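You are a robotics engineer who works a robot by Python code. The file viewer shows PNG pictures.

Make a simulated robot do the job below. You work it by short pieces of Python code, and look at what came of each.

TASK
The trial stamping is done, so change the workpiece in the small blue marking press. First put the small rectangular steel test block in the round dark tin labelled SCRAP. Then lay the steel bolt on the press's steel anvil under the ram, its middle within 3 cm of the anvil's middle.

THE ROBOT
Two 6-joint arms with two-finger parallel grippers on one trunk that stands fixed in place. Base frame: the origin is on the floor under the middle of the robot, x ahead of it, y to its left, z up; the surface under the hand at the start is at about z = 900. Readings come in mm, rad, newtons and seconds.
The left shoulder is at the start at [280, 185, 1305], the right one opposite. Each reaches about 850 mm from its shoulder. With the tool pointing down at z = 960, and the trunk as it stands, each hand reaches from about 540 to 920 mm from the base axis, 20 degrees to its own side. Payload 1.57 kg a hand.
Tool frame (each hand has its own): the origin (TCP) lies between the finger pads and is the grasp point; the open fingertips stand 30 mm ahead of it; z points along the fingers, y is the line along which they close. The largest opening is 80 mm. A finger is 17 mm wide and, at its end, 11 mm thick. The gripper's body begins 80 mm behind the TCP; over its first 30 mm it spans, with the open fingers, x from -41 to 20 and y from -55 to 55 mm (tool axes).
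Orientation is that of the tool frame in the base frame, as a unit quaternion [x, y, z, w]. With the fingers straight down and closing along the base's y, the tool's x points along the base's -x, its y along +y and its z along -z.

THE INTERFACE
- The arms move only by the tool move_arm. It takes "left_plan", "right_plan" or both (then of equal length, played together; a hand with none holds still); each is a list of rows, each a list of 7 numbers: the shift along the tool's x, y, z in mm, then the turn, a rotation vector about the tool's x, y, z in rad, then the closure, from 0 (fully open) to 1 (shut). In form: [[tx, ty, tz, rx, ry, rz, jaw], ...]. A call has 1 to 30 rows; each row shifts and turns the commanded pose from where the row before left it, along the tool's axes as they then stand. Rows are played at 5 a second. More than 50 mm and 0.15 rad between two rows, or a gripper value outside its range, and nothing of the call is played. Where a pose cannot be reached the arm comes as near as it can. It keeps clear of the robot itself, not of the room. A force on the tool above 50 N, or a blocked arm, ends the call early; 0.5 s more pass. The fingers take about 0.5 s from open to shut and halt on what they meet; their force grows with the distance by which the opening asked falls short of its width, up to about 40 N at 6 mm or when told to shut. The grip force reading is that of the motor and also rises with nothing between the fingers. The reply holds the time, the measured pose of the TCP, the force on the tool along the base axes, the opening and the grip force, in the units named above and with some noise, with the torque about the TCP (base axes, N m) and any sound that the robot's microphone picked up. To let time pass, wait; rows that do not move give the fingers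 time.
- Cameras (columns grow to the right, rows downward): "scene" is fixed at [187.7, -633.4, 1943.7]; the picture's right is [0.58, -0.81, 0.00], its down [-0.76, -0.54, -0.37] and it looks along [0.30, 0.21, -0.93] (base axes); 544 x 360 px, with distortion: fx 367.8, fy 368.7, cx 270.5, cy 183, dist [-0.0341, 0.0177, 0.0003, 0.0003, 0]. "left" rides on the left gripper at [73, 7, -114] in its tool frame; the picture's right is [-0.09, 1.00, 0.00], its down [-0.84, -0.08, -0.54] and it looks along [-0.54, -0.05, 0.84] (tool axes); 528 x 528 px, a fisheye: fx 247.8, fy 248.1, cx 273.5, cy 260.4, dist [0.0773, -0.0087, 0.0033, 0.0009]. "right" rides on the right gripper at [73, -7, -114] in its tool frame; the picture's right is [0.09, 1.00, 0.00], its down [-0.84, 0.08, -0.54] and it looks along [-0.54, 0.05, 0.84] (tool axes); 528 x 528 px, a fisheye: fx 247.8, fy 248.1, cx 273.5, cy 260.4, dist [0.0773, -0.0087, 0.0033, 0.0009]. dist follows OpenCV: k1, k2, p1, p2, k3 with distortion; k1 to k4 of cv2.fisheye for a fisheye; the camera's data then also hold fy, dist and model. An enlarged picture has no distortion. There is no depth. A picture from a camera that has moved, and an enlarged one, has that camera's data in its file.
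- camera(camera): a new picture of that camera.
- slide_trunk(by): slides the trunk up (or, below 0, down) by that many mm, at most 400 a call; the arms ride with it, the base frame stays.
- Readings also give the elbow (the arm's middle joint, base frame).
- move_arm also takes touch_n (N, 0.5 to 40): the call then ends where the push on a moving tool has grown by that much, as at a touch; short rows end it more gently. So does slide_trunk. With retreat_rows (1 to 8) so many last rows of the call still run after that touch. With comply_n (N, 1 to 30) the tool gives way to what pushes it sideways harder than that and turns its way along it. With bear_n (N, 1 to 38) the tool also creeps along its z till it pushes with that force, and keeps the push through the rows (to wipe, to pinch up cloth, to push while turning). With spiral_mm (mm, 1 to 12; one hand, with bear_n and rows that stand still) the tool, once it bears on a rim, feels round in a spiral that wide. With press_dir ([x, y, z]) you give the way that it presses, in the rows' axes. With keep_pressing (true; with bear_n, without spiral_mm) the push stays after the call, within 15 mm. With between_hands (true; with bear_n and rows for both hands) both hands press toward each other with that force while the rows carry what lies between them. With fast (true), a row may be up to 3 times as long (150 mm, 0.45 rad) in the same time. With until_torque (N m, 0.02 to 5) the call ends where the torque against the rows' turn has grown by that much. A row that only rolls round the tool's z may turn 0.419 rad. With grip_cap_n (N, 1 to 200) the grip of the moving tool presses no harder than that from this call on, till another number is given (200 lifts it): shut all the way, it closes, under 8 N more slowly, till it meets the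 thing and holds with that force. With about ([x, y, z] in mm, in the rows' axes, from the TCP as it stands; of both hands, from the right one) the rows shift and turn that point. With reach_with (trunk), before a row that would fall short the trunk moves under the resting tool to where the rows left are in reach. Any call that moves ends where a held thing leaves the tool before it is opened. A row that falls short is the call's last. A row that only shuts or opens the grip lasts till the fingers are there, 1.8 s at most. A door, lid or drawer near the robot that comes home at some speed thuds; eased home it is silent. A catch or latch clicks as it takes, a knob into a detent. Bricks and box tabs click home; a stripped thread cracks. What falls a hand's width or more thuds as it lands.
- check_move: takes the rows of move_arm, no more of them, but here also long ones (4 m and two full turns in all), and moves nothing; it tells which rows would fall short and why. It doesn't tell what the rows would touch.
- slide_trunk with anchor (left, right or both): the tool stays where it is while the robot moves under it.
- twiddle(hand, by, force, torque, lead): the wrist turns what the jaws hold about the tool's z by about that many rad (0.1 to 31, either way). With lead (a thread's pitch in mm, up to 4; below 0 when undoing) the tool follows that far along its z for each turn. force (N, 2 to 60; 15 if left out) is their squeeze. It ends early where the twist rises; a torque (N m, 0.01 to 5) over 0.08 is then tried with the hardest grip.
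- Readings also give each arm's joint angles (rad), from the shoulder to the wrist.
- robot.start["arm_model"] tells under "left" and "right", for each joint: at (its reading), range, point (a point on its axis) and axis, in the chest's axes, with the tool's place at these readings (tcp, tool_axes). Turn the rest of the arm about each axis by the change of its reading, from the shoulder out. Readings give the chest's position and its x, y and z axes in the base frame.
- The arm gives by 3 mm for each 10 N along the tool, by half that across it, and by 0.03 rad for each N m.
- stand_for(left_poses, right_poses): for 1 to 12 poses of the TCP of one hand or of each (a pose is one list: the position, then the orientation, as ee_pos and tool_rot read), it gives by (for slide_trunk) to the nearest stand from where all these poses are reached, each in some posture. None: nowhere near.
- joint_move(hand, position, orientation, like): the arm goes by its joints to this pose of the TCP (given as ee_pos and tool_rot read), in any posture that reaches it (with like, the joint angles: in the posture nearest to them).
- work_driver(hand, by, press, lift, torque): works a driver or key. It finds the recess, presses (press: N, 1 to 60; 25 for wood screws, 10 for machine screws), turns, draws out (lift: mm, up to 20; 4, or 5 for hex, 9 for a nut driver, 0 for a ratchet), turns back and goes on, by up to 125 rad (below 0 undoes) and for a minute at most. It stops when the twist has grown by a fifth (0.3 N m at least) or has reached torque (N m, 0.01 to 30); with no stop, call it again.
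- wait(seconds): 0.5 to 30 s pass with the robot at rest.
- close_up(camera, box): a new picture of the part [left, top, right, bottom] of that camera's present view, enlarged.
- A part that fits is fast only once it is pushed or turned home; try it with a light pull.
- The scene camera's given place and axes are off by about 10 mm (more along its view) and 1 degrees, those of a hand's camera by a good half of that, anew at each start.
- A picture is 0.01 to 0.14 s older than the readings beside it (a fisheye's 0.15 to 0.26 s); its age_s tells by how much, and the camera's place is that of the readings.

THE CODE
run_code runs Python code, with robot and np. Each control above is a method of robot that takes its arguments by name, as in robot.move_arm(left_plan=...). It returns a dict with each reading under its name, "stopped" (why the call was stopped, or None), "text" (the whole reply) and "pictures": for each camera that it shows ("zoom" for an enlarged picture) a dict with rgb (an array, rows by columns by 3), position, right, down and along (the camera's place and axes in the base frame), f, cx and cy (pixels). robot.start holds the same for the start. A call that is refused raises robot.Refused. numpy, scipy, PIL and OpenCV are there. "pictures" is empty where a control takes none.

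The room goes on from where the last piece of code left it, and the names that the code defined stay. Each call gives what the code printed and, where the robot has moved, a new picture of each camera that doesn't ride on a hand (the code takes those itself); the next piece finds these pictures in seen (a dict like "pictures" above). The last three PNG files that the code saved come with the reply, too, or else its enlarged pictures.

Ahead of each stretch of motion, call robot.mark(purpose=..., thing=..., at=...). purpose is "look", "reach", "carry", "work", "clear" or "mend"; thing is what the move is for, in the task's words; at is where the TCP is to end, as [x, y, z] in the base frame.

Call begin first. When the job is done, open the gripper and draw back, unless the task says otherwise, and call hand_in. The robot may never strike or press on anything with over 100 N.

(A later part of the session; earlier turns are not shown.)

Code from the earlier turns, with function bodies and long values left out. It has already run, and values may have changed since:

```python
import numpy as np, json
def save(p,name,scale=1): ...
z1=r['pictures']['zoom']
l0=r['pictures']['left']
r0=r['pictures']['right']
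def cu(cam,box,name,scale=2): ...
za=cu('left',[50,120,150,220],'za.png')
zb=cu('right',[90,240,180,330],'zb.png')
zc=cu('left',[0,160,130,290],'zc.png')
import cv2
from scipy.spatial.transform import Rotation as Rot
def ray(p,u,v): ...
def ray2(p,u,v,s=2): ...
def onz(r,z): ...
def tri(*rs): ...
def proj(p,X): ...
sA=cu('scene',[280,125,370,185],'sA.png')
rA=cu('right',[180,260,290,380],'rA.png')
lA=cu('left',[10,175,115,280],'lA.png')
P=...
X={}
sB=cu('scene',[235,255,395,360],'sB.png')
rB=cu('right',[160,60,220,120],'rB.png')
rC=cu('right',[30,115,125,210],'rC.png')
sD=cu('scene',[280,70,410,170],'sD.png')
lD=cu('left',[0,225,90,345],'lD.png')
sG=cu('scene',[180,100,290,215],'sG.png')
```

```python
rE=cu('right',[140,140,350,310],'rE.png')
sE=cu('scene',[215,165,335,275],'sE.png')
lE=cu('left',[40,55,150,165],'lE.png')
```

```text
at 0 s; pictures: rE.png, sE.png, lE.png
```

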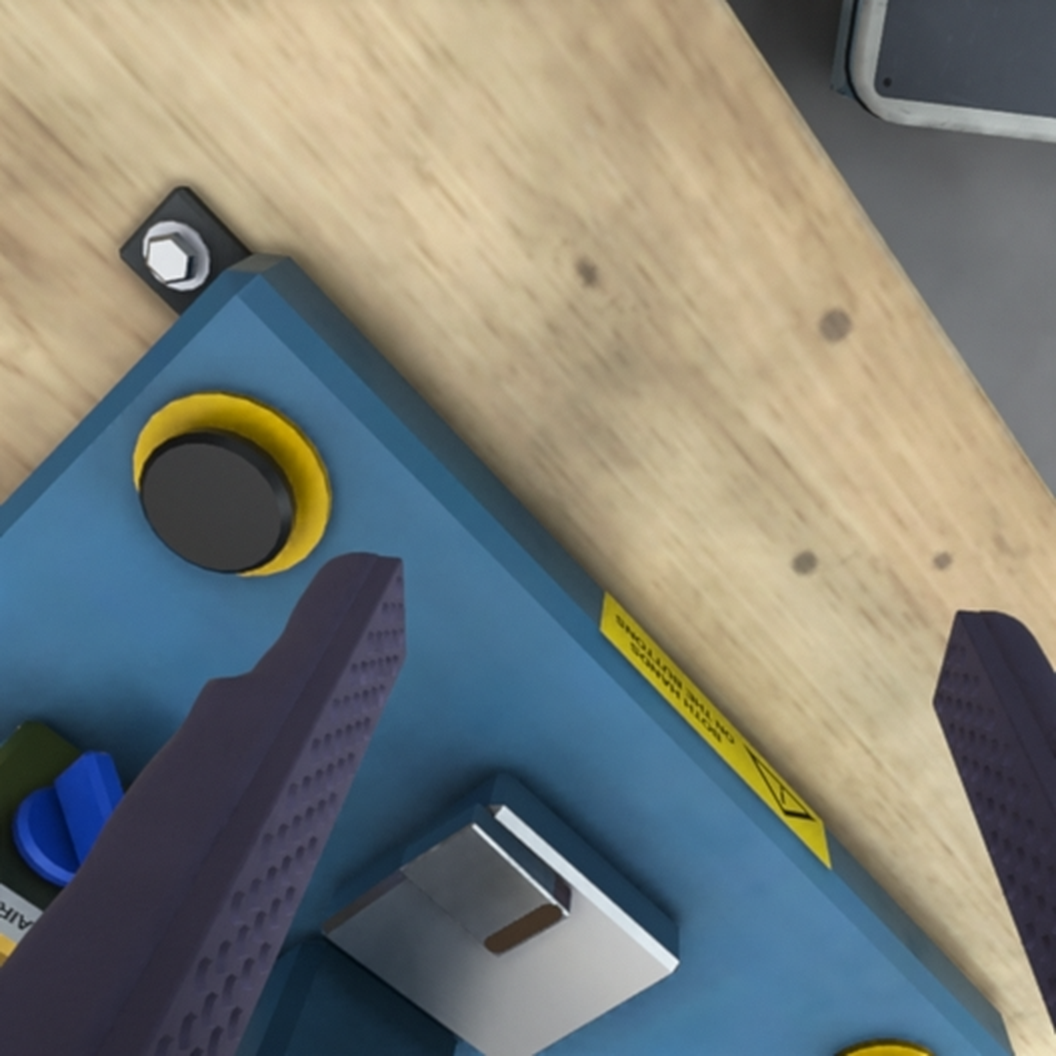

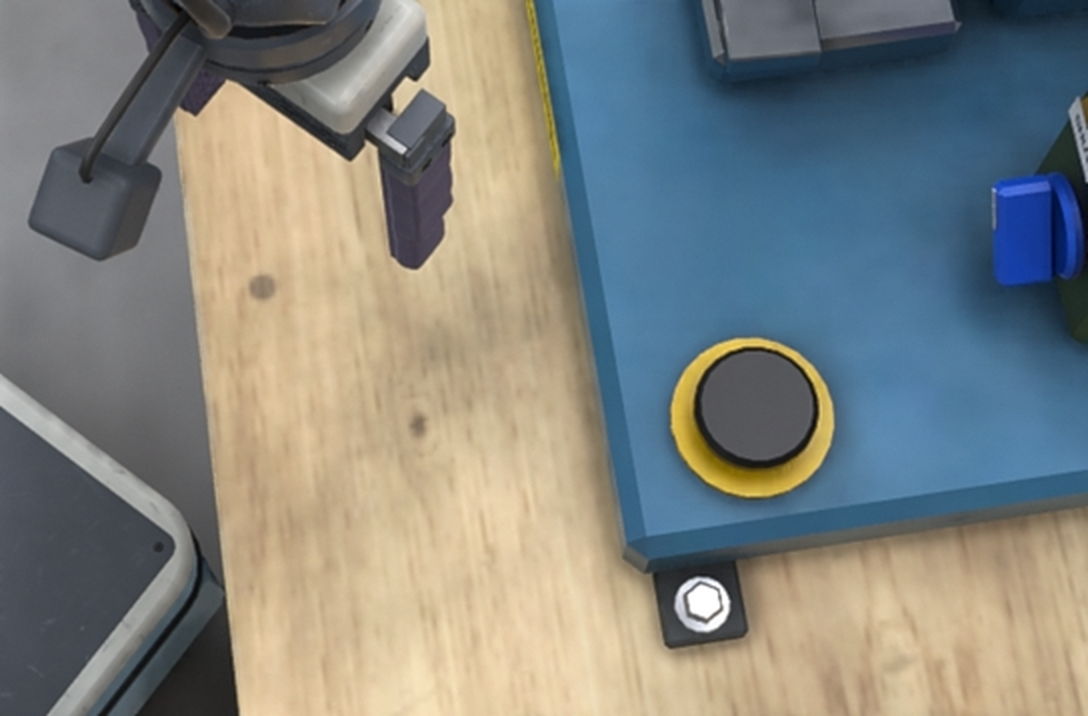

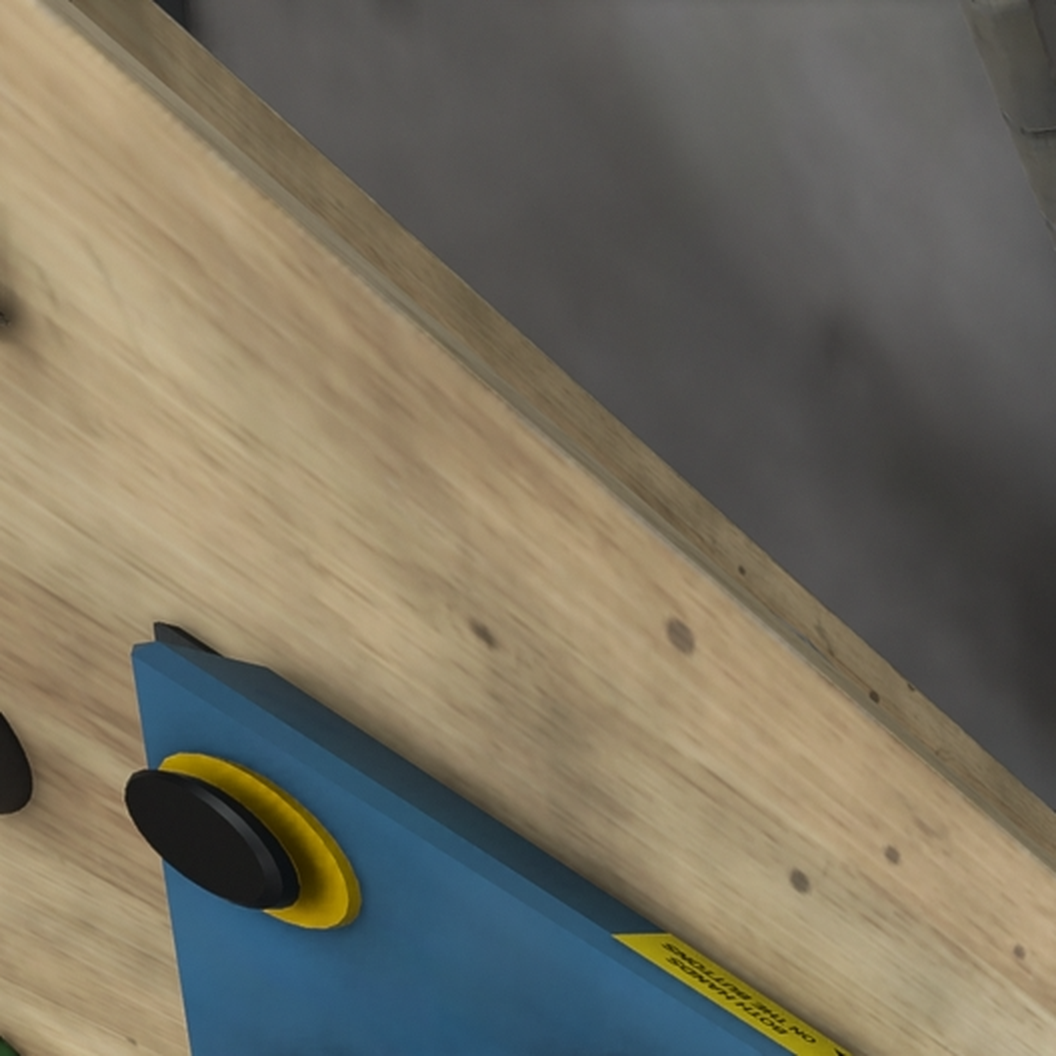

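```python
from scipy.optimize import least_squares
for p in (z1,sA,sB,sD,sE,sG): p['cam']='scene'
for p in (l0,za,zc,lA,lD,lE): p['cam']='left'
for p in (r0,zb,rA,rB,rC,rE): p['cam']='right'
P.pop('cntBotL',None)
P.update({
'kA':[(sE,262,287),(rE,835,326),(lE,680,636)],
'kB':[(sE,419,425),(rE,587,271),(lE,483,633)],
'kC':[(rE,805,562),(za,630,226)],
'kD':[(rE,941,561),(za,838,167)],
'kE':[(sB,13,240),(rB,949,196)],
'hbFR':[(sE,704,601),(rE,165,260)],
'hbBR':[(z1,735,623),(zb,200,123)],
'btnR':[(sE,757,405),(rE,211,507),(lE,196,840)],
'btnL':[(sD,92,187),(r0,634,692)],
'baseFR':[(sE,644,537),(rE,240,300),(lE,132,655)],
'lab1':[(rE,600,630),(za,207,349)],
'lab2':[(rE,605,592),(za,337,345)],
'lab3':[(rE,832,869),(za,877,780)],
'lab4':[(rE,824,822),(za,943,748)],
'screw':[(sE,158,547),(rE,886,82)],
'headFRbot':[(sA,369,267),(rA,432,711)],
'headRFbot':[(sA,414,297),(rA,366,711)],
'cntBR':[(rA,477,798),(lD,79,178)],
'cntTR':[(rA,452,929),(sA,360,194)],
'headFLtop':[(sD,263,285),(lD,343,475)],
'valveTopBR':[(z1,753,476),(zb,172,763)],
'valveTopFR':[(z1,665,487),(zb,348,592)],
'boltTip':[(sB,104,234),(rB,720,399)],
'boltFl':[(sB,227,213),(rB,459,685)],
})
def camR(p): return np.stack([p['right'],p['down'],p['along']],1)
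def orth(M): 
    u,s,vt=np.linalg.svd(M); return u@vt
CAL={c:np.zeros(6) for c in ('scene','left','right')}
def cray(p,u,v,cal=None,s=2):
    cal=CAL if cal is None else cal
    o,d=ray2(p,u,v,s); R=orth(camR(p)); c=cal[p['cam']]
    return o+R@c[:3], R@Rot.from_rotvec(c[3:]).apply(R.T@d)
def cproj(p,Xs):
    R=orth(camR(p)); c=CAL[p['cam']]; R2=R@Rot.from_rotvec(c[3:]).as_matrix()
    q=dict(p); q['position']=p['position']+R@c[:3]; q['right'],q['down'],q['along']=R2.T
    return proj(q,Xs)
S=robot.start
RT=Rot.from_quat(S['right_tool_rot']); pT=np.array(S['right_ee_pos'])
KN=[((rE,404.5,606),pT+RT.apply([0,-40,30]),1.5),((rE,945.5,657),pT+RT.apply([0,40,30]),1.5),((sE,418,255),pT+RT.apply([0,-47,30]),4)]
LEVEL=[['kA','kB','kC','kD','kE'],['aFL','aFR','aBR','aBL','blockFLbot'],['bFL','bFR','bBR','bBL'],['lab1','lab3'],['btnL','btnR'],['hbFR','hbBR']]
def BA():
    names=list(P)
    pre={k:[(a[0]['cam'],)+ray2(*a)+(orth(camR(a[0])),) for a in P[k]] for k in names}
    x0=np.concatenate([np.zeros(18)]+[tri(*[ray2(*a) for a in P[k]])[0] for k in names])
    def f(x):
        cal={c:x[6*i:6*i+6]*[1,1,1,.001,.001,.001] for i,c in enumerate(('scene','left','right'))}
        M={c:Rot.from_rotvec(cal[c][3:]).as_matrix() for c in cal}
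        pts=dict(zip(names,x[18:].reshape(-1,3))); res=[]
        res+=list(cal['scene']/[7,7,12,.012,.012,.012])
        for c in('left','right'): res+=list(cal[c]/[3.5,3.5,5,.007,.007,.007])
        for k in names:
            for c,o,d,R in pre[k]:
                o2=o+R@cal[c][:3]; d2=R@M[c]@R.T@d; w=pts[k]-o2; L=np.linalg.norm(w)
                res+=list(np.cross(w,d2)/(0.4+L*0.0005))
        for a,Xk,sg in KN:
            o,d=cray(*a,cal=cal); res+=list(np.cross(Xk-o,d)/sg)
        for g in LEVEL:
            zs=np.array([pts[k][2] for k in g]); res+=list((zs-zs.mean())/0.4)
        res.append((pts['kA'][2]-900)/5)
        return np.array(res)
    sol=least_squares(f,x0,loss='soft_l1',f_scale=2)
    for i,c in enumerate(('scene','left','right')): CAL[c]=sol.x[6*i:6*i+6]*[1,1,1,.001,.001,.001]; print(c,sol.x[6*i:6*i+6])
    print('cost',sol.cost)
    return dict(zip(names,sol.x[18:].reshape(-1,3)))
X=BA()
def frame():
    global A0,U,N
    A0=(X['aFL']+X['aFR']+X['aBL']+X['aBR'])/4
    u=(X['aFL']-X['aFR']+X['aBL']-X['aBR']); n=(X['aBL']-X['aFL']+X['aBR']-X['aFR'])
    a=(np.arctan2(u[1],u[0])+np.arctan2(n[1],n[0])+np.pi/2)/2
    U=np.array([np.cos(a),np.sin(a),0]); N=np.array([np.sin(a),-np.cos(a),0]); print('anvil',A0,np.degrees(a))
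frame()
def loc(x): return np.array([(x-A0)@U,(x-A0)@N,x[2]-A0[2]])
for k in X: print(k,X[k],loc(X[k]),tri(*[cray(*a) for a in P[k]])[1])
for a,Xk,sg in KN:
    o,d=cray(*a); w=Xk-o; print(w-d*(w@d))
```

```text
scene [ -0.3  -1.3  19.3 -11.2  11.1  -6.9]
left [ 2.   0.2 -0.9 -9.8  0.9  5.2]
right [ 0.4 -3.  -0.9  3.1 11.1  2.3]
cost 33.621991042979566
anvil [ 648.1 -477.6  980.7] 44.573540239718
bFR [ 566.6 -487.2  994.9] [-64.8 -50.4  14.2] [0.5, 0.1, 0.4]
bFL [ 609.9 -449.3  995. ] [ -7.3 -46.9  14.3] [0.1, 0.1, 0.1]
bBL [ 634.9 -477.3  995. ] [-9.1 -9.4 14.3] [0.2, 0.2, 0.1]
bBR [ 591.7 -515.7  995. ] [-66.8 -12.4  14.3] [0.1, 0.2, 0.2]
aFL [ 652.1 -402.4  980.7] [ 55.7 -50.7   0. ] [0.8, 0.6, 0.2]
aFR [ 572.7 -480.7  980.6] [-55.8 -50.7  -0. ] [0.1, 0.1, 0.1]
aBR [ 643.6 -552.9  980.6] [-56.   50.6  -0. ] [0.2, 0.2, 0.1]
aBL [ 723.7 -474.4  980.7] [56.1 50.9  0. ] [0.5, 0.5]
ramFR [ 631.7 -489.3 1061.1] [-19.8  -3.1  80.4] [0.0, 0.0]
ramFL [ 659.6 -462.4 1060.9] [18.9 -2.7 80.3] [0.1, 0.1]
blockFLbot [ 609.9 -449.   980.7] [ -7.2 -47.1   0. ] [0.5, 0.5]
kA [ 389.6 -364.8  901. ] [-105.  -261.8  -79.7] [0.3, 0.3, 0.1]
kB [ 379.4 -458.9  900.9] [-178.3 -201.9  -79.8] [0.4, 0.4, 0.1]
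kC [ 486.9 -360.9  901. ] [ -32.9 -196.3  -79.7] [0.0, 0.0]
kD [ 480.7 -303.   901. ] [   3.3 -241.8  -79.7] [0.3, 0.3]
kE [ 217.4 -516.1  901. ] [-333.7 -274.8  -79.7] [0.2, 0.2]
hbFR [ 385.8 -603.7  920.5] [-275.3  -94.3  -60.2] [0.1, 0.1]
hbBR [ 552.4 -772.4  920.5] [-275.   142.9  -60.2] [0.5, 0.5]
btnR [ 453.5 -578.4  973.5] [-209.4  -64.7   -7.2] [0.6, 0.6, 0.1]
btnL [ 748.9 -286.2  973.2] [206.2 -65.5  -7.4] [0.2, 0.2]
baseFR [ 388.8 -569.1  951. ] [-248.9 -116.8  -29.7] [1.2, 1.1, 0.4]
lab1 [ 504.1 -444.5  944.9] [ -79.3 -124.6  -35.7] [0.0, 0.0]
lab2 [ 504.4 -444.4  909.7] [ -79.  -124.5  -71. ] [0.2, 0.2]
lab3 [ 617.1 -332.5  945.2] [  79.7 -125.1  -35.5] [0.0, 0.0]
lab4 [ 617.1 -332.1  911.1] [  80.1 -125.4  -69.6] [0.2, 0.2]
screw [ 331.8 -223.   101.3] [ -46.6 -403.4 -879.3] [0.1, 0.1]
headFRbot [ 590.  -479.4 1107.4] [-42.6 -39.5 126.8] [1.1, 1.1]
headRFbot [ 589.3 -490.5 1108.6] [-50.9 -32.  127.9] [0.8, 0.8]
cntBR [ 598.3 -470.6 1117.6] [-30.5 -39.9 136.9] [0.1, 0.1]
cntTR [ 584.1 -470.4 1149.9] [-40.5 -50.  169.2] [3.1, 3.1]
headFLtop [ 649.3 -420.1 1151.5] [ 41.3 -40.1 170.8] [0.1, 0.1]
valveTopBR [ 605.9 -712.1 1050.8] [-194.7  137.4   70.1] [0.4, 0.4]
valveTopFR [ 559.6 -666.7 1053.7] [-195.7   72.6   73. ] [0.8, 0.8]
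boltTip [ 240.5 -544.6  906.9] [-337.4 -238.3  -73.8] [0.4, 0.4]
boltFl [ 274.1 -579.4  914.1] [-337.8 -189.9  -66.6] [0.3, 0.3]
[0.4 0.4 0.1]
[-0.7  0.2 -0.3]
[-0.1 -1.2 -0.3]
at 0 s; pictures: none, as the robot has not moved
```

```python
rimS=[(790,152),(944,310),(815,458),(651,292),(690,192),(895,200),(905,420),(700,408)]
rimR=[(415,354),(299,470),(660,821),(783,690),(600,418),(420,705),(340,598),(720,535),(540,788),(330,387)]
botS=[(881,315),(755,187),(845,232),(850,400)]
botR=[(573,490),(600,590),(680,685),(750,733)]
def fitc(L,z0):
    rs=[cray(*a) for a in L]
    def f(x): return [np.linalg.norm(onz(r,x[2])[:2]-x[:2])-x[3] for r in rs]
    s=least_squares(f,[400,-770,z0,55]); return s.x,np.round(s.fun,1)
rim,e=fitc([(sB,*a) for a in rimS]+[(rC,*a) for a in rimR],980); print(rim,e,loc(rim[:3]))
bot,e=fitc([(sB,*a) for a in botS]+[(rC,*a) for a in botR],905); print(bot,e,loc(bot[:3]))
for a,b in [((805,366),(633,548)),((790,339),(684,571)),((805,312),(694,615)),((794,285),(731,642))]:
    x,e=tri(cray(sB,*a),cray(rC,*b)); print(x,loc(x),e)
for a in [(725,246),(730,277),(803,260),(797,229),(725,312),(736,340),(725,380),(743,406)]: print(loc(onz(cray(sB,*a),914)))
AM=S['arm_model']['right']
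q0=np.array(AM['at']); LIM=np.array(AM['range'])
CH=np.array(S['chest position'])
def FK(q,ch=None,full=False):
    ch=CH if ch is None else ch
    R=np.eye(3); t=np.zeros(3); pts=[]
    for i in range(7):
        a=np.array(AM['axis'][i]); p=np.array(AM['point'][i]); pts.append(R@p+t+ch)
        if np.linalg.norm(a)<.5: continue
        Ri=Rot.from_rotvec(a/np.linalg.norm(a)*(q[i]-q0[i])).as_matrix()
        t=t+R@(p-Ri@p); R=R@Ri
    out=(R@np.array(AM['tcp'])+t+ch, Rot.from_matrix(R@orth(np.array(AM['tool_axes']).T)))
    return out+(pts,) if full else out
IDX=[0,1,3,4,5,6]
def IK(p,R,seed,ch=None):
    def mk(x): q=np.zeros(7); q[IDX]=x; return q
    def f(x):
        a,b=FK(mk(x),ch); return np.r_[a-p,200*(b*R.inv()).as_rotvec(),0.02*(x-np.array(seed)[IDX])]
    s=least_squares(f,np.array(seed)[IDX]); return mk(s.x),round(float(np.linalg.norm(s.fun[:6])),1)
Z=np.array([0,0,1.])
def W(u,n,z): return A0+u*U+n*N+z*Z
AZ=np.degrees(np.arctan2(N[1],N[0]))
def ori(tilt,yaw=0,side=0):
    return Rot.from_euler('z',AZ+yaw,degrees=True)*Rot.from_euler('x',side,degrees=True)*Rot.from_euler('y',-tilt,degrees=True)*Rot.from_quat([0,1,0,0])
def tip(u,n,z,tilt,yaw=0,side=0):
    R=ori(tilt,yaw,side); return W(u,n,z)-R.apply([0,0,30]),R
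np.set_printoptions(precision=2)
print(LIM)
T={'pre':tip(-35,-62,38,38,3.2),'grasp':tip(-37,-27,7.5,38,3.2),'tin':tip(-380,40,-50,15,-30),'tinup':tip(-380,40,50,15,-30),'bolt':tip(-337.6,-208,-73,30),'boltup':tip(-337.6,-208,-20,30),'preplace':tip(0,-70,25,38),'place':tip(0,-12,11,38)}
for k,(p,R) in T.items():
    print(k,p,R.apply([0,0,1]),IK(p,R,[1,1,0,2.,0,-.5 if 'tin' not in k else .5,0]))
print(robot.stand_for(right_poses=[list(p)+list(R.as_quat()) for p,R in T.values()])['text'])
```

```text
[ 368.  -772.3  966.7   54.1] [ 0.4  0.2 -0.3  0.1  0.3  0.2  0.4 -0.9  0.4  0.2 -0.2 -0.6  0.4  0.2
 -0.7  0.  -0.4  0.3] [-406.3   13.3  -13.9]
[ 368.5 -771.5  898.8   47.9] [ 0.8 -0.1  0.  -0.7  0.5  0.1 -0.9  0.3] [-405.4   13.1  -81.9]
[ 360.  -795.6  908.7] [-428.4   24.3  -71.9] [0.1, 0.1]
[ 365.5 -786.2  905.2] [-417.8   21.6  -75.5] [0.3, 0.3]
[ 377.  -785.2  908.8] [-409.    28.9  -71.9] [0.3, 0.3]
[ 383.3 -776.3  909.7] [-398.3   26.9  -70.9] [0.0, 0.0]
[-379.9    2.4  -66.7]
[-391.6    1.8  -66.7]
[-389.7   31.6  -66.7]
[-377.9   32.   -66.7]
[-404.1   -3.1  -66.7]
[-414.9   -1.2  -66.7]
[-428.6   -8.7  -66.7]
[-438.9   -3.9  -66.7]
[[-1.95  1.95]
 [-0.31  2.71]
 [ 0.    0.  ]
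 [ 0.03  2.57]
 [-2.86  2.86]
 [-2.01  2.01]
 [-3.    3.  ]]
pre [ 565.94 -445.59 1042.31] [ 0.46 -0.41 -0.79] (array([ 0.74,  0.78,  0.  ,  2.51, -0.  , -0.81,  0.  ]), 0.0)
grasp [ 589.08 -471.92 1011.81] [ 0.46 -0.41 -0.79] (array([ 0.75,  0.89,  0.  ,  2.35, -0.01, -0.77, -0.  ]), 0.0)
tin [ 403.48 -765.27  959.65] [ 0.07 -0.25 -0.97] (array([ 1.36,  1.24,  0.  ,  1.22,  0.03,  0.43, -0.07]), 0.0)
tinup [ 403.48 -765.27 1059.65] [ 0.07 -0.25 -0.97] (array([ 1.36,  1.01,  0.  ,  1.31,  0.02,  0.56, -0.07]), 0.0)
bolt [ 251.06 -555.68  933.65] [ 0.35 -0.36 -0.87] (array([ 1.92,  1.1 ,  0.  ,  2.16, -0.96, -0.58, -0.2 ]), 0.0)
boltup [ 251.06 -555.68  986.65] [ 0.35 -0.36 -0.87] (array([ 1.92,  0.92,  0.  ,  2.25, -1.08, -0.54, -0.06]), 0.0)
preplace [ 585.97 -414.58 1029.31] [ 0.43 -0.44 -0.79] (array([ 0.56,  0.83,  0.  ,  2.5 ,  0.19, -0.85,  0.06]), 0.0)
place [ 626.67 -455.89 1015.31] [ 0.43 -0.44 -0.79] (array([ 0.6 ,  0.89,  0.  ,  2.29,  0.18, -0.69,  0.01]), 0.0)
by: 0.0
at 0 s; pictures: scene
```

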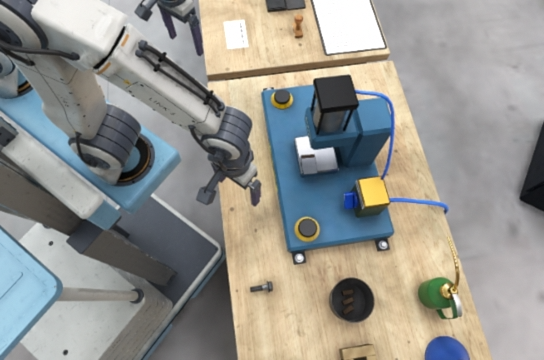

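```python
def inTool(a,x):
    o,d=cray(*a); o=RT.inv().apply(o-pT); d=RT.inv().apply(d); return o+d*(x-o[0])/d[0]
for a in [(402,560),(350,553),(325,566),(285,630),(250,674),(207,682),(100,840),(10,950)]: print(a,inTool((rE,*a),8),inTool((rE,*a),11))
print(inTool((rE,407,652),-8))
def boxpts(lo,hi,st=6):
    ax=[np.linspace(a,b,max(2,int((b-a)/st)+1)) for a,b in zip(lo,hi)]
    g=np.stack(np.meshgrid(*ax,indexing='ij'),-1).reshape(-1,3)
    return g[np.any(np.isclose(g,lo)|np.isclose(g,hi),1)]
def hand(w):
    h=w/2; L=[]
    for s in(1,-1):
        L.append(boxpts([-8.5,h,0],[8.5,h+11,30],4)*[1,s,1]); L.append(boxpts([-13,h,-80],[13,h+16,0])*[1,s,1])
    fing=np.vstack(L)
    body=boxpts([-41,-55,-110],[20,55,-80]); back=boxpts([-48,-55,-270],[48,55,-110],10); cam=boxpts([55,-27,-150],[105,13,-100])
    return {'fing':fing,'body':body,'back':back,'cam':cam}
OBS={'head':([-52,-41,119],[52,70,182]),'cyl':([-42,-42,180],[42,42,300]),'ram':([-21,-5,79],[21,20,120]),'col':([-56,68,-30],[56,160,182]),'anvil':([-60,-55,-30],[60,55,0]),'base':([-258,-125,-80],[258,170,-30]),'btnR':([-240,-97,-30],[-176,-33,-6]),'btnL':([176,-97,-30],[240,-33,-6]),'valve':([-200,66,-30],[-120,142,75]),'knob':([-185,30,0],[-135,70,60]),'table':([-900,-290,-120],[300,330,-79.7])}
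def clear(p,R,w=80,parts=None):
    out={}
    for hn,pts in hand(w).items():
        if parts and hn not in parts: continue
        Q=(R.apply(pts)+p-A0)@np.stack([U,N,Z],1)
        for on,(lo,hi) in OBS.items():
            d=np.maximum(np.array(lo)-Q,Q-np.array(hi)); sd=np.linalg.norm(np.maximum(d,0),axis=1)+np.minimum(d.max(1),0)
            out[hn+'-'+on]=round(float(sd.min()),1)
    return sorted(out.items(),key=lambda kv:kv[1])[:4]
ppre,Rpre=T['pre']; qpre,_=IK(ppre,Rpre,[1,1,0,2,0,-.5,0])
for s in np.linspace(0,1,11):
    p,R=FK(q0+(qpre-q0)*s); print(round(s,1),loc(p),clear(p,R))
print(clear(*T['grasp'])); print(clear(*T['place'],w=16))
def rows(p,R,poses,jaws):
    out=[]
    for (p2,R2),j in zip(poses,np.broadcast_to(jaws,len(poses))):
        out.append([float(v) for v in np.r_[R.inv().apply(p2-p),(R.inv()*R2).as_rotvec(),j]]); p,R=p2,R2
    return out
def ease(n): t=np.arange(1,n+1)/n; return 0.5*t+0.5*(3*t**2-2*t**3)
path=[FK(q0+(qpre-q0)*s) for s in ease(16)]
plan=rows(pT,RT,path,0)
print(robot.check_move(right_plan=plan)['text'])
```

```text
(402, 560) [  8.   -40.3   29.35] [ 11.   -38.88  23.09]
(350, 553) [  8.   -47.73  30.23] [ 11.   -45.99  23.92]
(325, 566) [  8.   -49.95  25.46] [ 11.   -48.11  19.37]
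(285, 630) [  8.   -49.92   6.89] [ 11.   -48.09   1.61]
(250, 674) [  8.   -50.71  -3.91] [ 11.   -48.84  -8.71]
(207, 682) [  8.   -54.71  -6.3 ] [ 11.   -52.66 -10.99]
(100, 840) [  8.   -54.45 -34.33] [ 11.   -52.41 -37.79]
(10, 950) [  8.   -55.48 -48.36] [ 11.  -53.4 -51.2]
[ -8.   -40.63  31.28]
0.0 [-160.99 -229.37  234.83] [('back-cyl', 174.2), ('body-cyl', 175.9), ('fing-head', 202.8), ('fing-cyl', 203.3)]
0.1 [-157.77 -203.89  212.66] [('back-cyl', 155.6), ('body-cyl', 159.6), ('fing-head', 182.8), ('fing-cyl', 186.2)]
0.2 [-151.74 -180.17  191.18] [('back-cyl', 136.9), ('body-cyl', 141.6), ('fing-head', 163.0), ('body-head', 164.7)]
0.3 [-143.15 -158.5   170.54] [('back-cyl', 119.5), ('body-cyl', 122.5), ('fing-head', 137.2), ('body-head', 137.8)]
0.4 [-132.26 -139.13  150.9 ] [('back-cyl', 102.8), ('body-cyl', 103.7), ('fing-head', 110.2), ('body-head', 112.4)]
0.5 [-119.36 -122.28  132.41] [('body-cyl', 86.4), ('fing-head', 87.1), ('back-cyl', 87.9), ('body-head', 90.1)]
0.6 [-104.77 -108.12  115.2 ] [('fing-head', 69.3), ('body-cyl', 72.0), ('body-head', 72.2), ('back-cyl', 75.9)]
0.7 [-88.8  -96.79  99.41] [('fing-head', 57.8), ('body-head', 60.0), ('body-cyl', 61.2), ('back-cyl', 67.6)]
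0.8 [-71.79 -88.38  85.15] [('fing-head', 53.5), ('body-head', 54.0), ('body-cyl', 55.2), ('fing-anvil', 59.4)]
0.9 [-54.09 -82.93  72.53] [('fing-anvil', 46.0), ('body-head', 52.7), ('fing-head', 53.1), ('body-cyl', 55.9)]
1.0 [-36.03 -80.44  61.64] [('fing-anvil', 36.4), ('fing-head', 55.2), ('body-head', 55.4), ('body-cyl', 62.7)]
[('fing-anvil', 2.3), ('body-head', 20.7), ('fing-base', 32.3), ('back-head', 33.6)]
[('fing-anvil', 5.8), ('body-head', 6.4), ('back-head', 19.4), ('fing-head', 30.7)]
every row is in reach
at 0 s; pictures: scene
```

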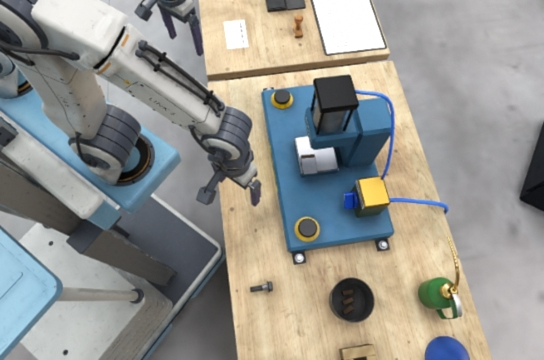

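```python
def show(r):
    global last,pc,Rc,qc
    last=r; pc=np.array(r['right_ee_pos']); Rc=Rot.from_quat(r['right_tool_rot']); qc=np.array(r['right_joint angles'])
    print('\n'.join(l for l in r['text'].split('\n') if not l.startswith('left') and not l.startswith('chest axes')))
    print('tip',loc(pc+Rc.apply([0,0,30])))
robot.mark(purpose='reach',thing='steel test block',at=[float(v) for v in T['grasp'][0]])
show(robot.move_arm(right_plan=plan))
pcmd,Rcmd=path[-1]
print(pc-pcmd,(Rc*Rcmd.inv()).as_rotvec())
r1=robot.camera(camera='right')['pictures']['right']; r1['cam']='right'; save(r1,'r1.png',2)
r1z=cu('right',[170,130,380,320],'r1z.png'); r1z['cam']='right'
s1=cu('scene',[225,100,345,200],'s1.png'); s1['cam']='scene'
for k in ['bFR','bFL','bBL','bBR','aFL','aFR','aBR','aBL']: print(k,cproj(r1z,X[k])*2+.5)
```

```text
t: 3.8
right_ee_pos: [566.9, -446.3, 1043.4]
right_tool_rot: [0.339, 0.882, -0.116, 0.305]
right_force: [-0.6, -0.6, 0.4]
right_torque: [-0.01, 0.02, 0.03]
right_grip_width: 80.1
right_gripper_force: 0.0
right_joint angles: [0.742, 0.782, 0.0, 2.512, -0.009, -0.817, 0.002]
right_elbow: [469.9, -358.7, 1512.1]
right joints allow a turn about the tool's z of: [2.967, -2.967]
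trunk travel left (down, up): [-900.0, 90.0]
chest position: [279.4, -0.5, 1304.4]
tip [-34.69 -60.78  39.12]
[ 0.96 -0.71  1.09] [ 0. -0.  0.]
bFR [[325.98 497.12]]
bFL [[669.28 546.68]]
bBL [[610.33 632.72]]
bBR [[320.04 596.56]]
aFL [[1021.34  503.79]]
aFR [[389.85 426.66]]
aBR [[377.28 655.24]]
aBL [[803.97 697.56]]
at 4 s; pictures: scene, r1.png, r1z.png, s1.png
```

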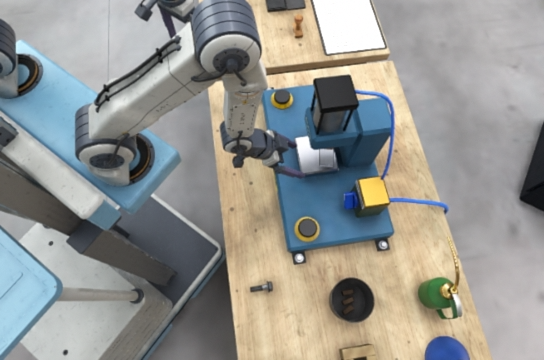

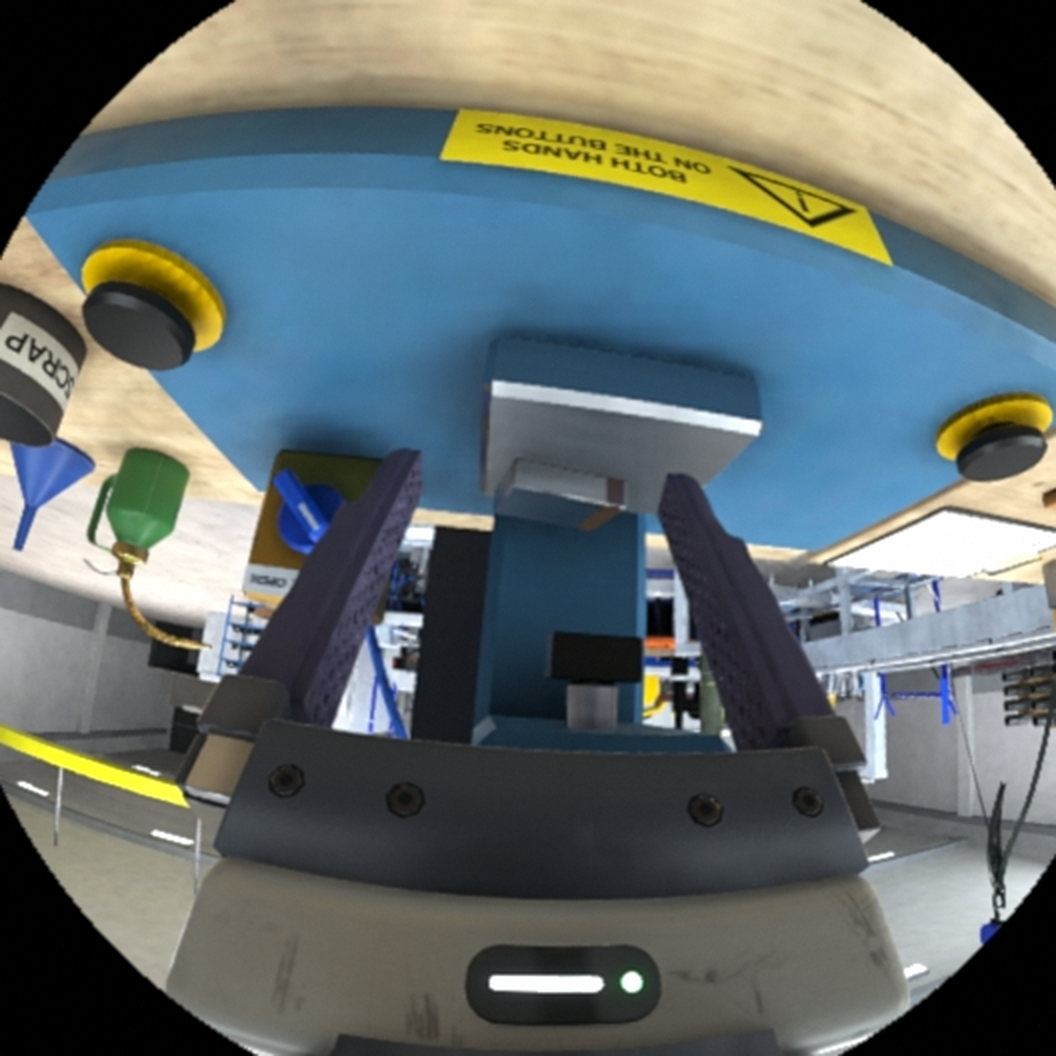

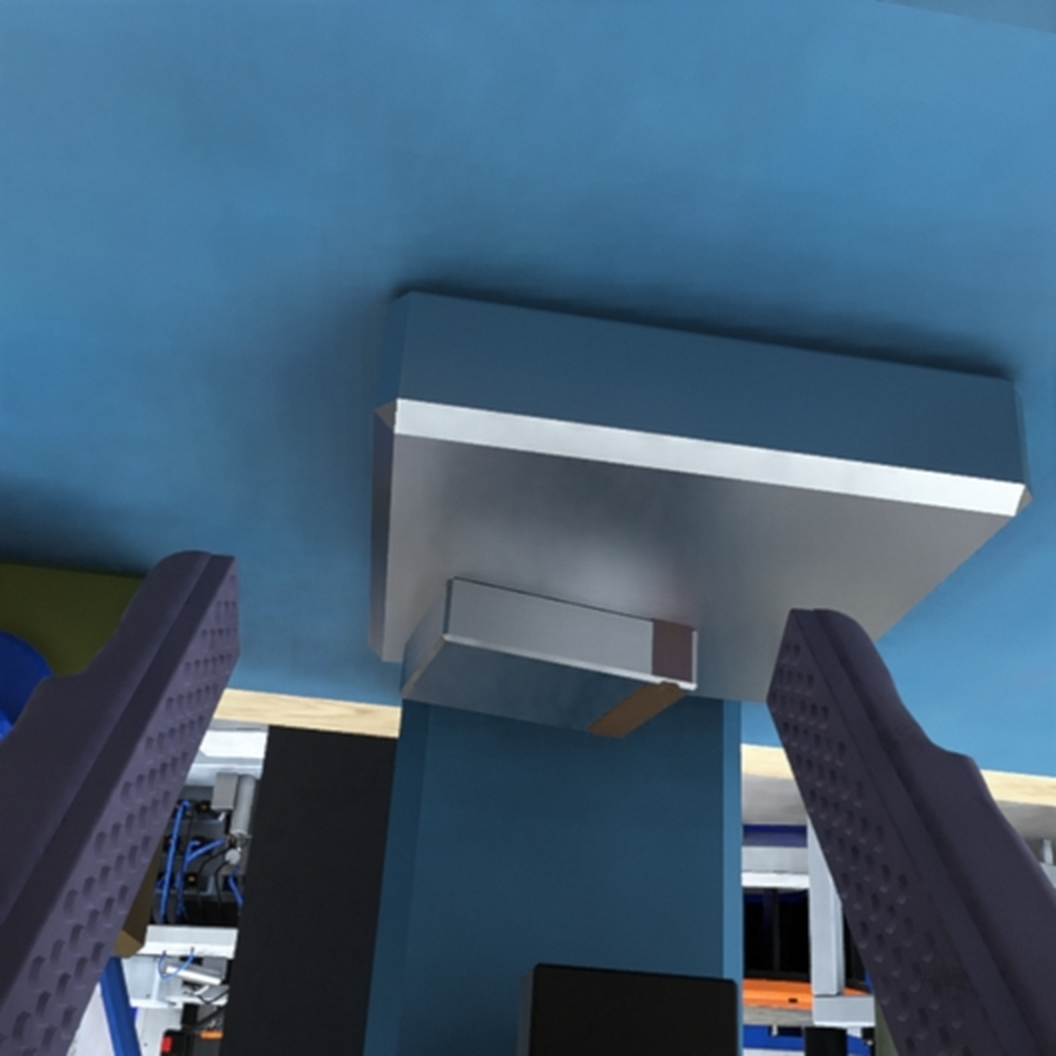

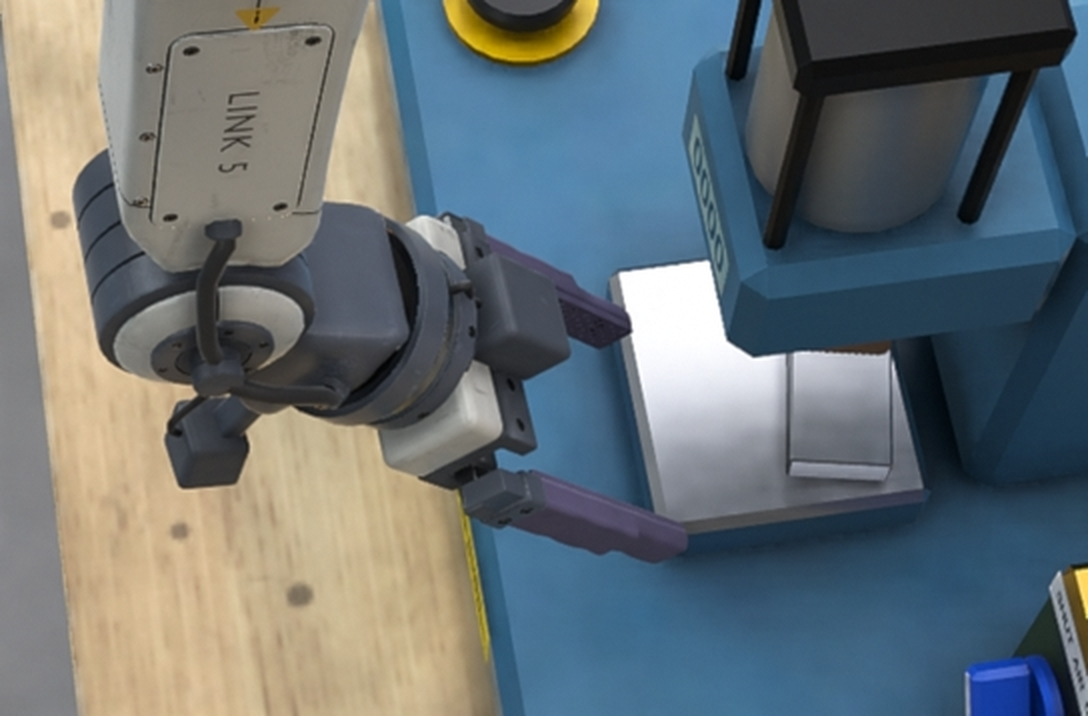

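```python
s2=cu('scene',[290,130,350,180],'s2.png'); s2['cam']='scene'
r2z=cu('right',[235,205,335,285],'r2z.png'); r2z['cam']='right'
r2h=cu('right',[225,290,375,390],'r2h.png'); r2h['cam']='right'
for k,a,z in [('FR',(444,640),14.3),('FL',(694,690),14.3),('BL',(625,737),14.3),('BR',(405,697),14.3),('FRb',(453,578),0),('FLb',(696,626),0),('aFR',(394,433),0),('aFL',(1014,515),0),('aBR',(384,659),0)]:
    print(k,loc(onz(cray(r1z,*a),A0[2]+z)))
for a in [(790,462),(890,464),(790,352),(892,352)]: print(loc(onz(cray(s1,*a),A0[2]+14.3)))
```

```text
FR [-41.75   2.88  14.3 ]
FL [16.17 17.26 14.3 ]
BL [ 8.93 54.49 14.3 ]
BR [-48.3   39.84  14.3 ]
FRb [-40.87   2.6    0.  ]
FLb [15.68 13.83  0.  ]
aFR [-55.06 -49.02   0.  ]
aFL [ 56.64 -46.87   0.  ]
aBR [-54.27  52.62   0.  ]
[-43.21  -2.25  14.3 ]
[-49.76  35.93  14.3 ]
[ 3.15  7.22 14.3 ]
[-2.76 46.99 14.3 ]
at 4 s; pictures: s2.png, r2z.png, r2h.png
```

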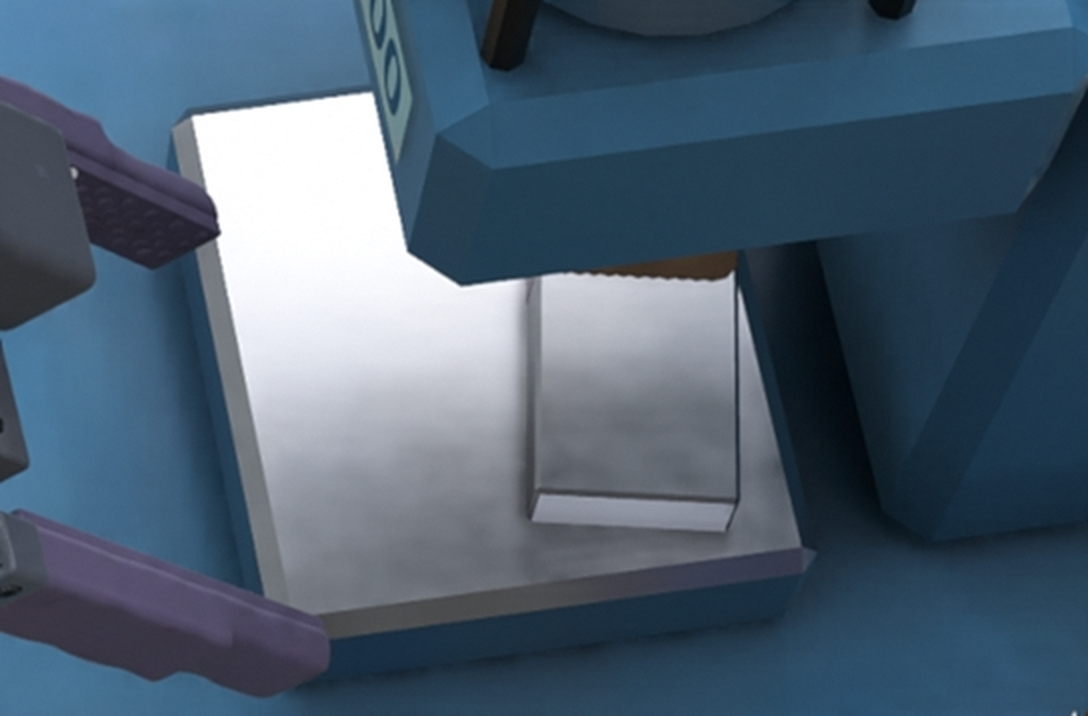

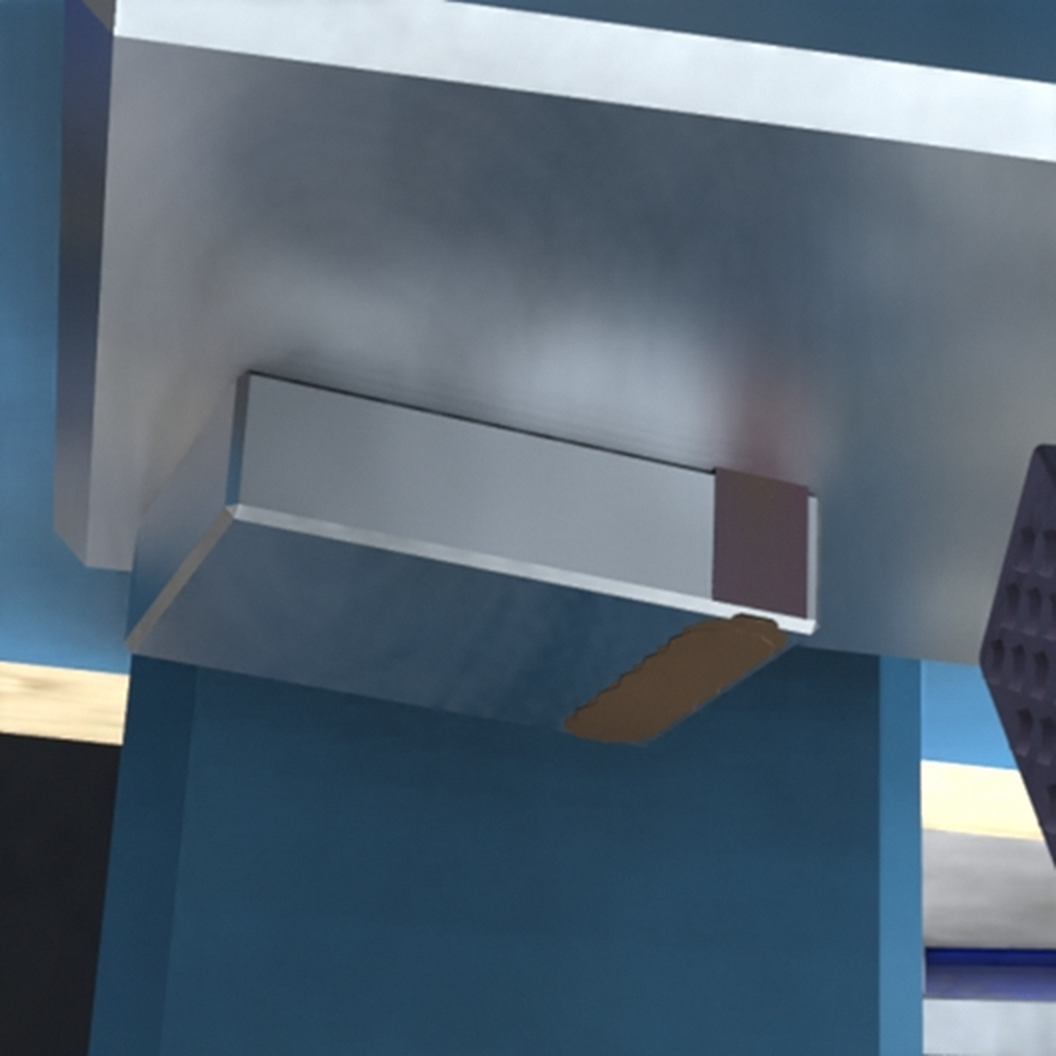

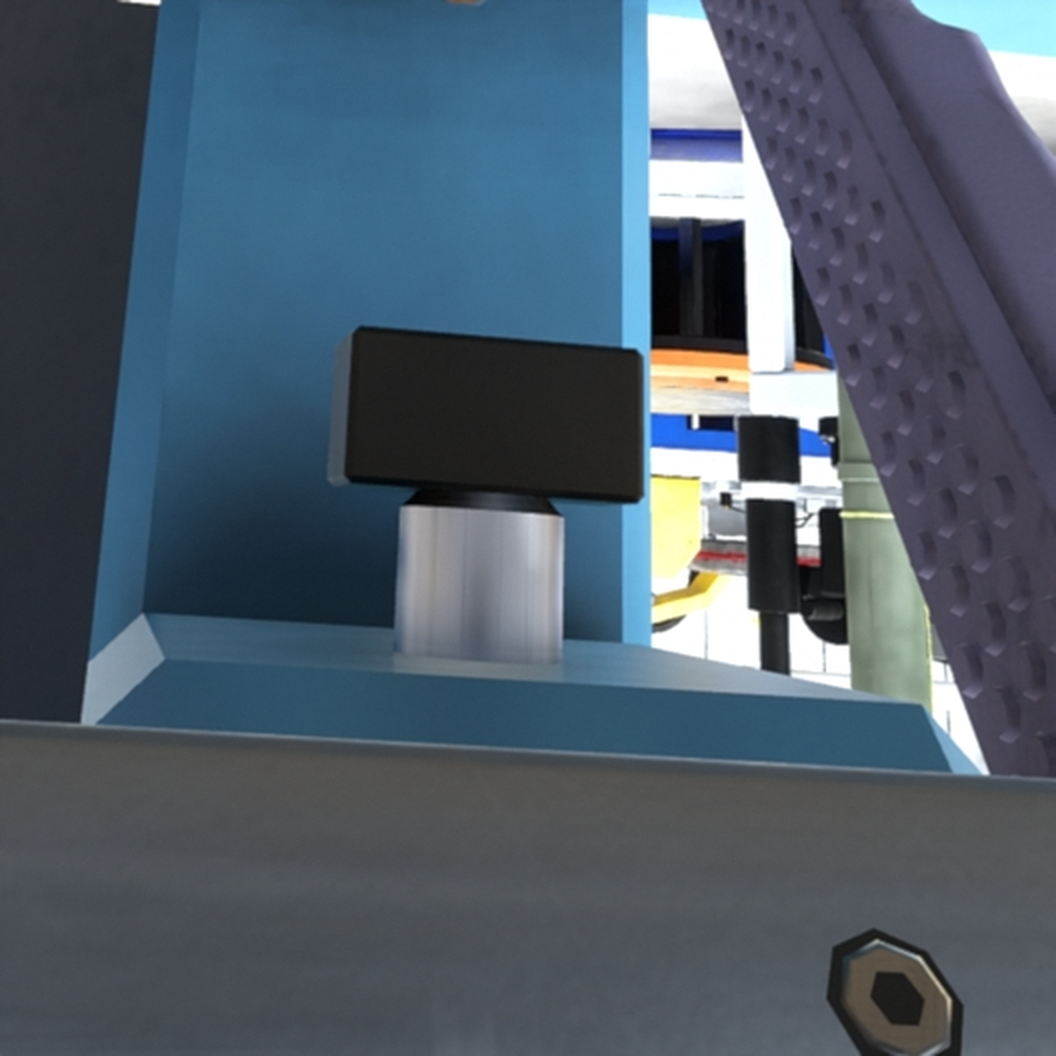

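```python
P['aFR'].append((r1z,394,433)); P['aFL'].append((r1z,1014,515)); P['aBR'].append((r2z,86,566))
P['lab1'].append((r1,441,158)); P['lab2'].append((r1,459,110)); P['lab3'].append((r1,893,265)); P['lab4'].append((r1,867,208))
P['ramFR'].append((r2h,357,327)); P['ramFL'].append((r2h,640,350))
P['kA'].append((s1,300,595)); P['kC'].append((s1,0,0)); P['kC'].pop()
P.update({'cFR':[(s2,540,488),(r2z,235,519)],'cBR':[(s2,736,497),(r2z,133,652)],'cFRb':[(s2,531,520),(r2z,238,378)]})
X=BA(); frame()
for k in X: print(k,X[k],loc(X[k]),tri(*[cray(*a) for a in P[k]])[1])
zt=(X['cFR'][2]+X['cBR'][2])/2
for a in [(r2z,810,634),(r2z,642,744),(s2,542,280),(s2,737,255)]: print(loc(onz(cray(*a),zt)))
# head underside
for a in [(165,660),(922,705)]:
    o,d=cray(r2h,*a); print('headbot',loc(o+d*((-32-(o-A0)@N)/(d@N))))
for a,y in [((s2,185,250),40),((s2,300,680),-50)]:
    o,d=cray(*a); w=pc+Rc.apply([0,y,30])-o; print(w-d*(w@d))
```

```text
scene [ -3.28  -4.3   11.37 -14.59  16.01  -8.68]
left [  2.98   1.1   -2.34 -14.09   0.09   5.06]
right [ 0.25 -2.57 -3.1   2.31  6.82  0.92]
cost 275.66848294733575
anvil [ 650.31 -480.06  980.9 ] 44.549358939073265
bFR [ 568.14 -489.53  995.07] [-65.2  -50.9   14.17] [0.5, 0.2, 0.4]
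bFL [ 611.79 -451.41  995.13] [ -7.34 -47.44  14.23] [0.2, 0.1, 0.2]
bBL [ 637.   -479.68  995.2 ] [-9.21 -9.61 14.3 ] [0.2, 0.2, 0.1]
bBR [ 593.52 -518.3   995.19] [-67.3  -12.58  14.29] [0.0, 0.3, 0.3]
aFL [ 654.36 -404.37  980.98] [ 55.99 -51.09   0.08] [1.1, 0.4, 0.5, 0.5]
aFR [ 574.24 -482.92  980.69] [-56.22 -51.32  -0.21] [0.1, 0.2, 0.0, 0.2]
aBR [ 646.04 -555.92  980.98] [-56.26  51.07   0.08] [0.3, 0.2, 0.3, 0.5]
aBL [ 726.58 -477.03  980.95] [56.48 51.34  0.04] [0.4, 0.4]
ramFR [ 633.51 -491.9  1061.53] [-20.27  -3.34  80.63] [0.5, 0.1, 0.5]
ramFL [ 661.49 -464.67 1061.77] [18.76 -3.12 80.87] [0.3, 0.1, 0.3]
blockFLbot [ 611.76 -451.2   980.88] [ -7.22 -47.61  -0.02] [0.5, 0.5]
kA [ 390.63 -366.25  899.56] [-105.22 -263.27  -81.34] [26.5, 25.8, 20.7, 67.4]
kB [ 379.84 -461.33  899.39] [-179.6  -203.08  -81.52] [0.2, 0.3, 0.1]
kC [ 488.26 -362.62  899.52] [ -33.09 -197.37  -81.38] [0.1, 0.1]
kD [ 482.07 -304.33  899.5 ] [   3.39 -243.25  -81.4 ] [0.2, 0.2]
kE [ 216.3  -518.91  899.47] [-336.55 -276.77  -81.43] [0.2, 0.2]
hbFR [ 386.   -607.22  920.23] [-277.56  -94.79  -60.68] [0.0, 0.0]
hbBR [ 554.34 -777.96  920.24] [-277.38  144.97  -60.67] [0.5, 0.5]
btnR [ 454.35 -581.69  973.03] [-210.94  -65.04   -7.87] [0.6, 0.6, 0.2]
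btnL [ 751.72 -287.48  972.77] [207.37 -66.1   -8.13] [0.3, 0.3]
baseFR [ 389.23 -572.42  949.84] [-250.84 -117.33  -31.06] [1.3, 1.1, 0.4]
lab1 [ 505.5  -446.26  943.88] [ -79.48 -125.67  -37.02] [0.3, 0.4, 0.6]
lab2 [ 505.92 -446.69  908.49] [ -79.49 -125.07  -72.41] [0.2, 0.2, 0.1]
lab3 [ 619.43 -334.37  944.16] [  80.2  -125.48  -36.74] [0.4, 0.0, 0.4]
lab4 [ 619.62 -333.92  909.97] [  80.66 -125.67  -70.93] [0.4, 0.1, 0.3]
screw [ 334.2  -220.79   56.15] [ -43.39 -406.52 -924.75] [0.0, 0.0]
headFRbot [ 591.51 -481.18 1108.55] [-42.69 -40.45 127.65] [1.2, 1.2]
headRFbot [ 590.84 -492.41 1109.74] [-51.04 -32.92 128.84] [0.9, 0.9]
cntBR [ 599.54 -472.31 1118.89] [-30.74 -41.14 137.99] [0.2, 0.2]
cntTR [ 585.64 -471.95 1151.21] [-40.39 -51.15 170.31] [2.9, 2.9]
headFLtop [ 650.74 -421.18 1153.23] [ 41.61 -41.65 172.33] [0.1, 0.1]
valveTopBR [ 607.73 -716.17 1052.22] [-195.98  138.4    71.32] [0.3, 0.3]
valveTopFR [ 561.11 -670.26 1054.93] [-197.     72.98   74.03] [0.9, 0.9]
boltTip [ 239.45 -547.86  904.59] [-340.36 -239.91  -76.31] [0.4, 0.4]
boltFl [ 273.39 -582.95  912.35] [-340.79 -191.09  -68.55] [0.3, 0.3]
cFR [ 619.32 -509.06  996.01] [-42.43  -1.07  15.11] [0.2, 0.2]
cBR [ 640.1  -541.16  996.16] [-50.14  36.38  15.26] [0.1, 0.1]
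cFRb [ 618.86 -509.65  981.99] [-43.17  -0.97   1.09] [0.2, 0.2]
[15.04 13.01 15.18]
[ 6.98 50.99 15.18]
[ 1.21  8.22 15.18]
[ 1.01 47.73 15.18]
headbot [-43.82 -32.   119.77]
headbot [ 41. -32. 121.]
[-1.86  0.62 -0.72]
[-1.34  1.51 -0.31]
at 4 s; pictures: none, as the robot has not moved
```

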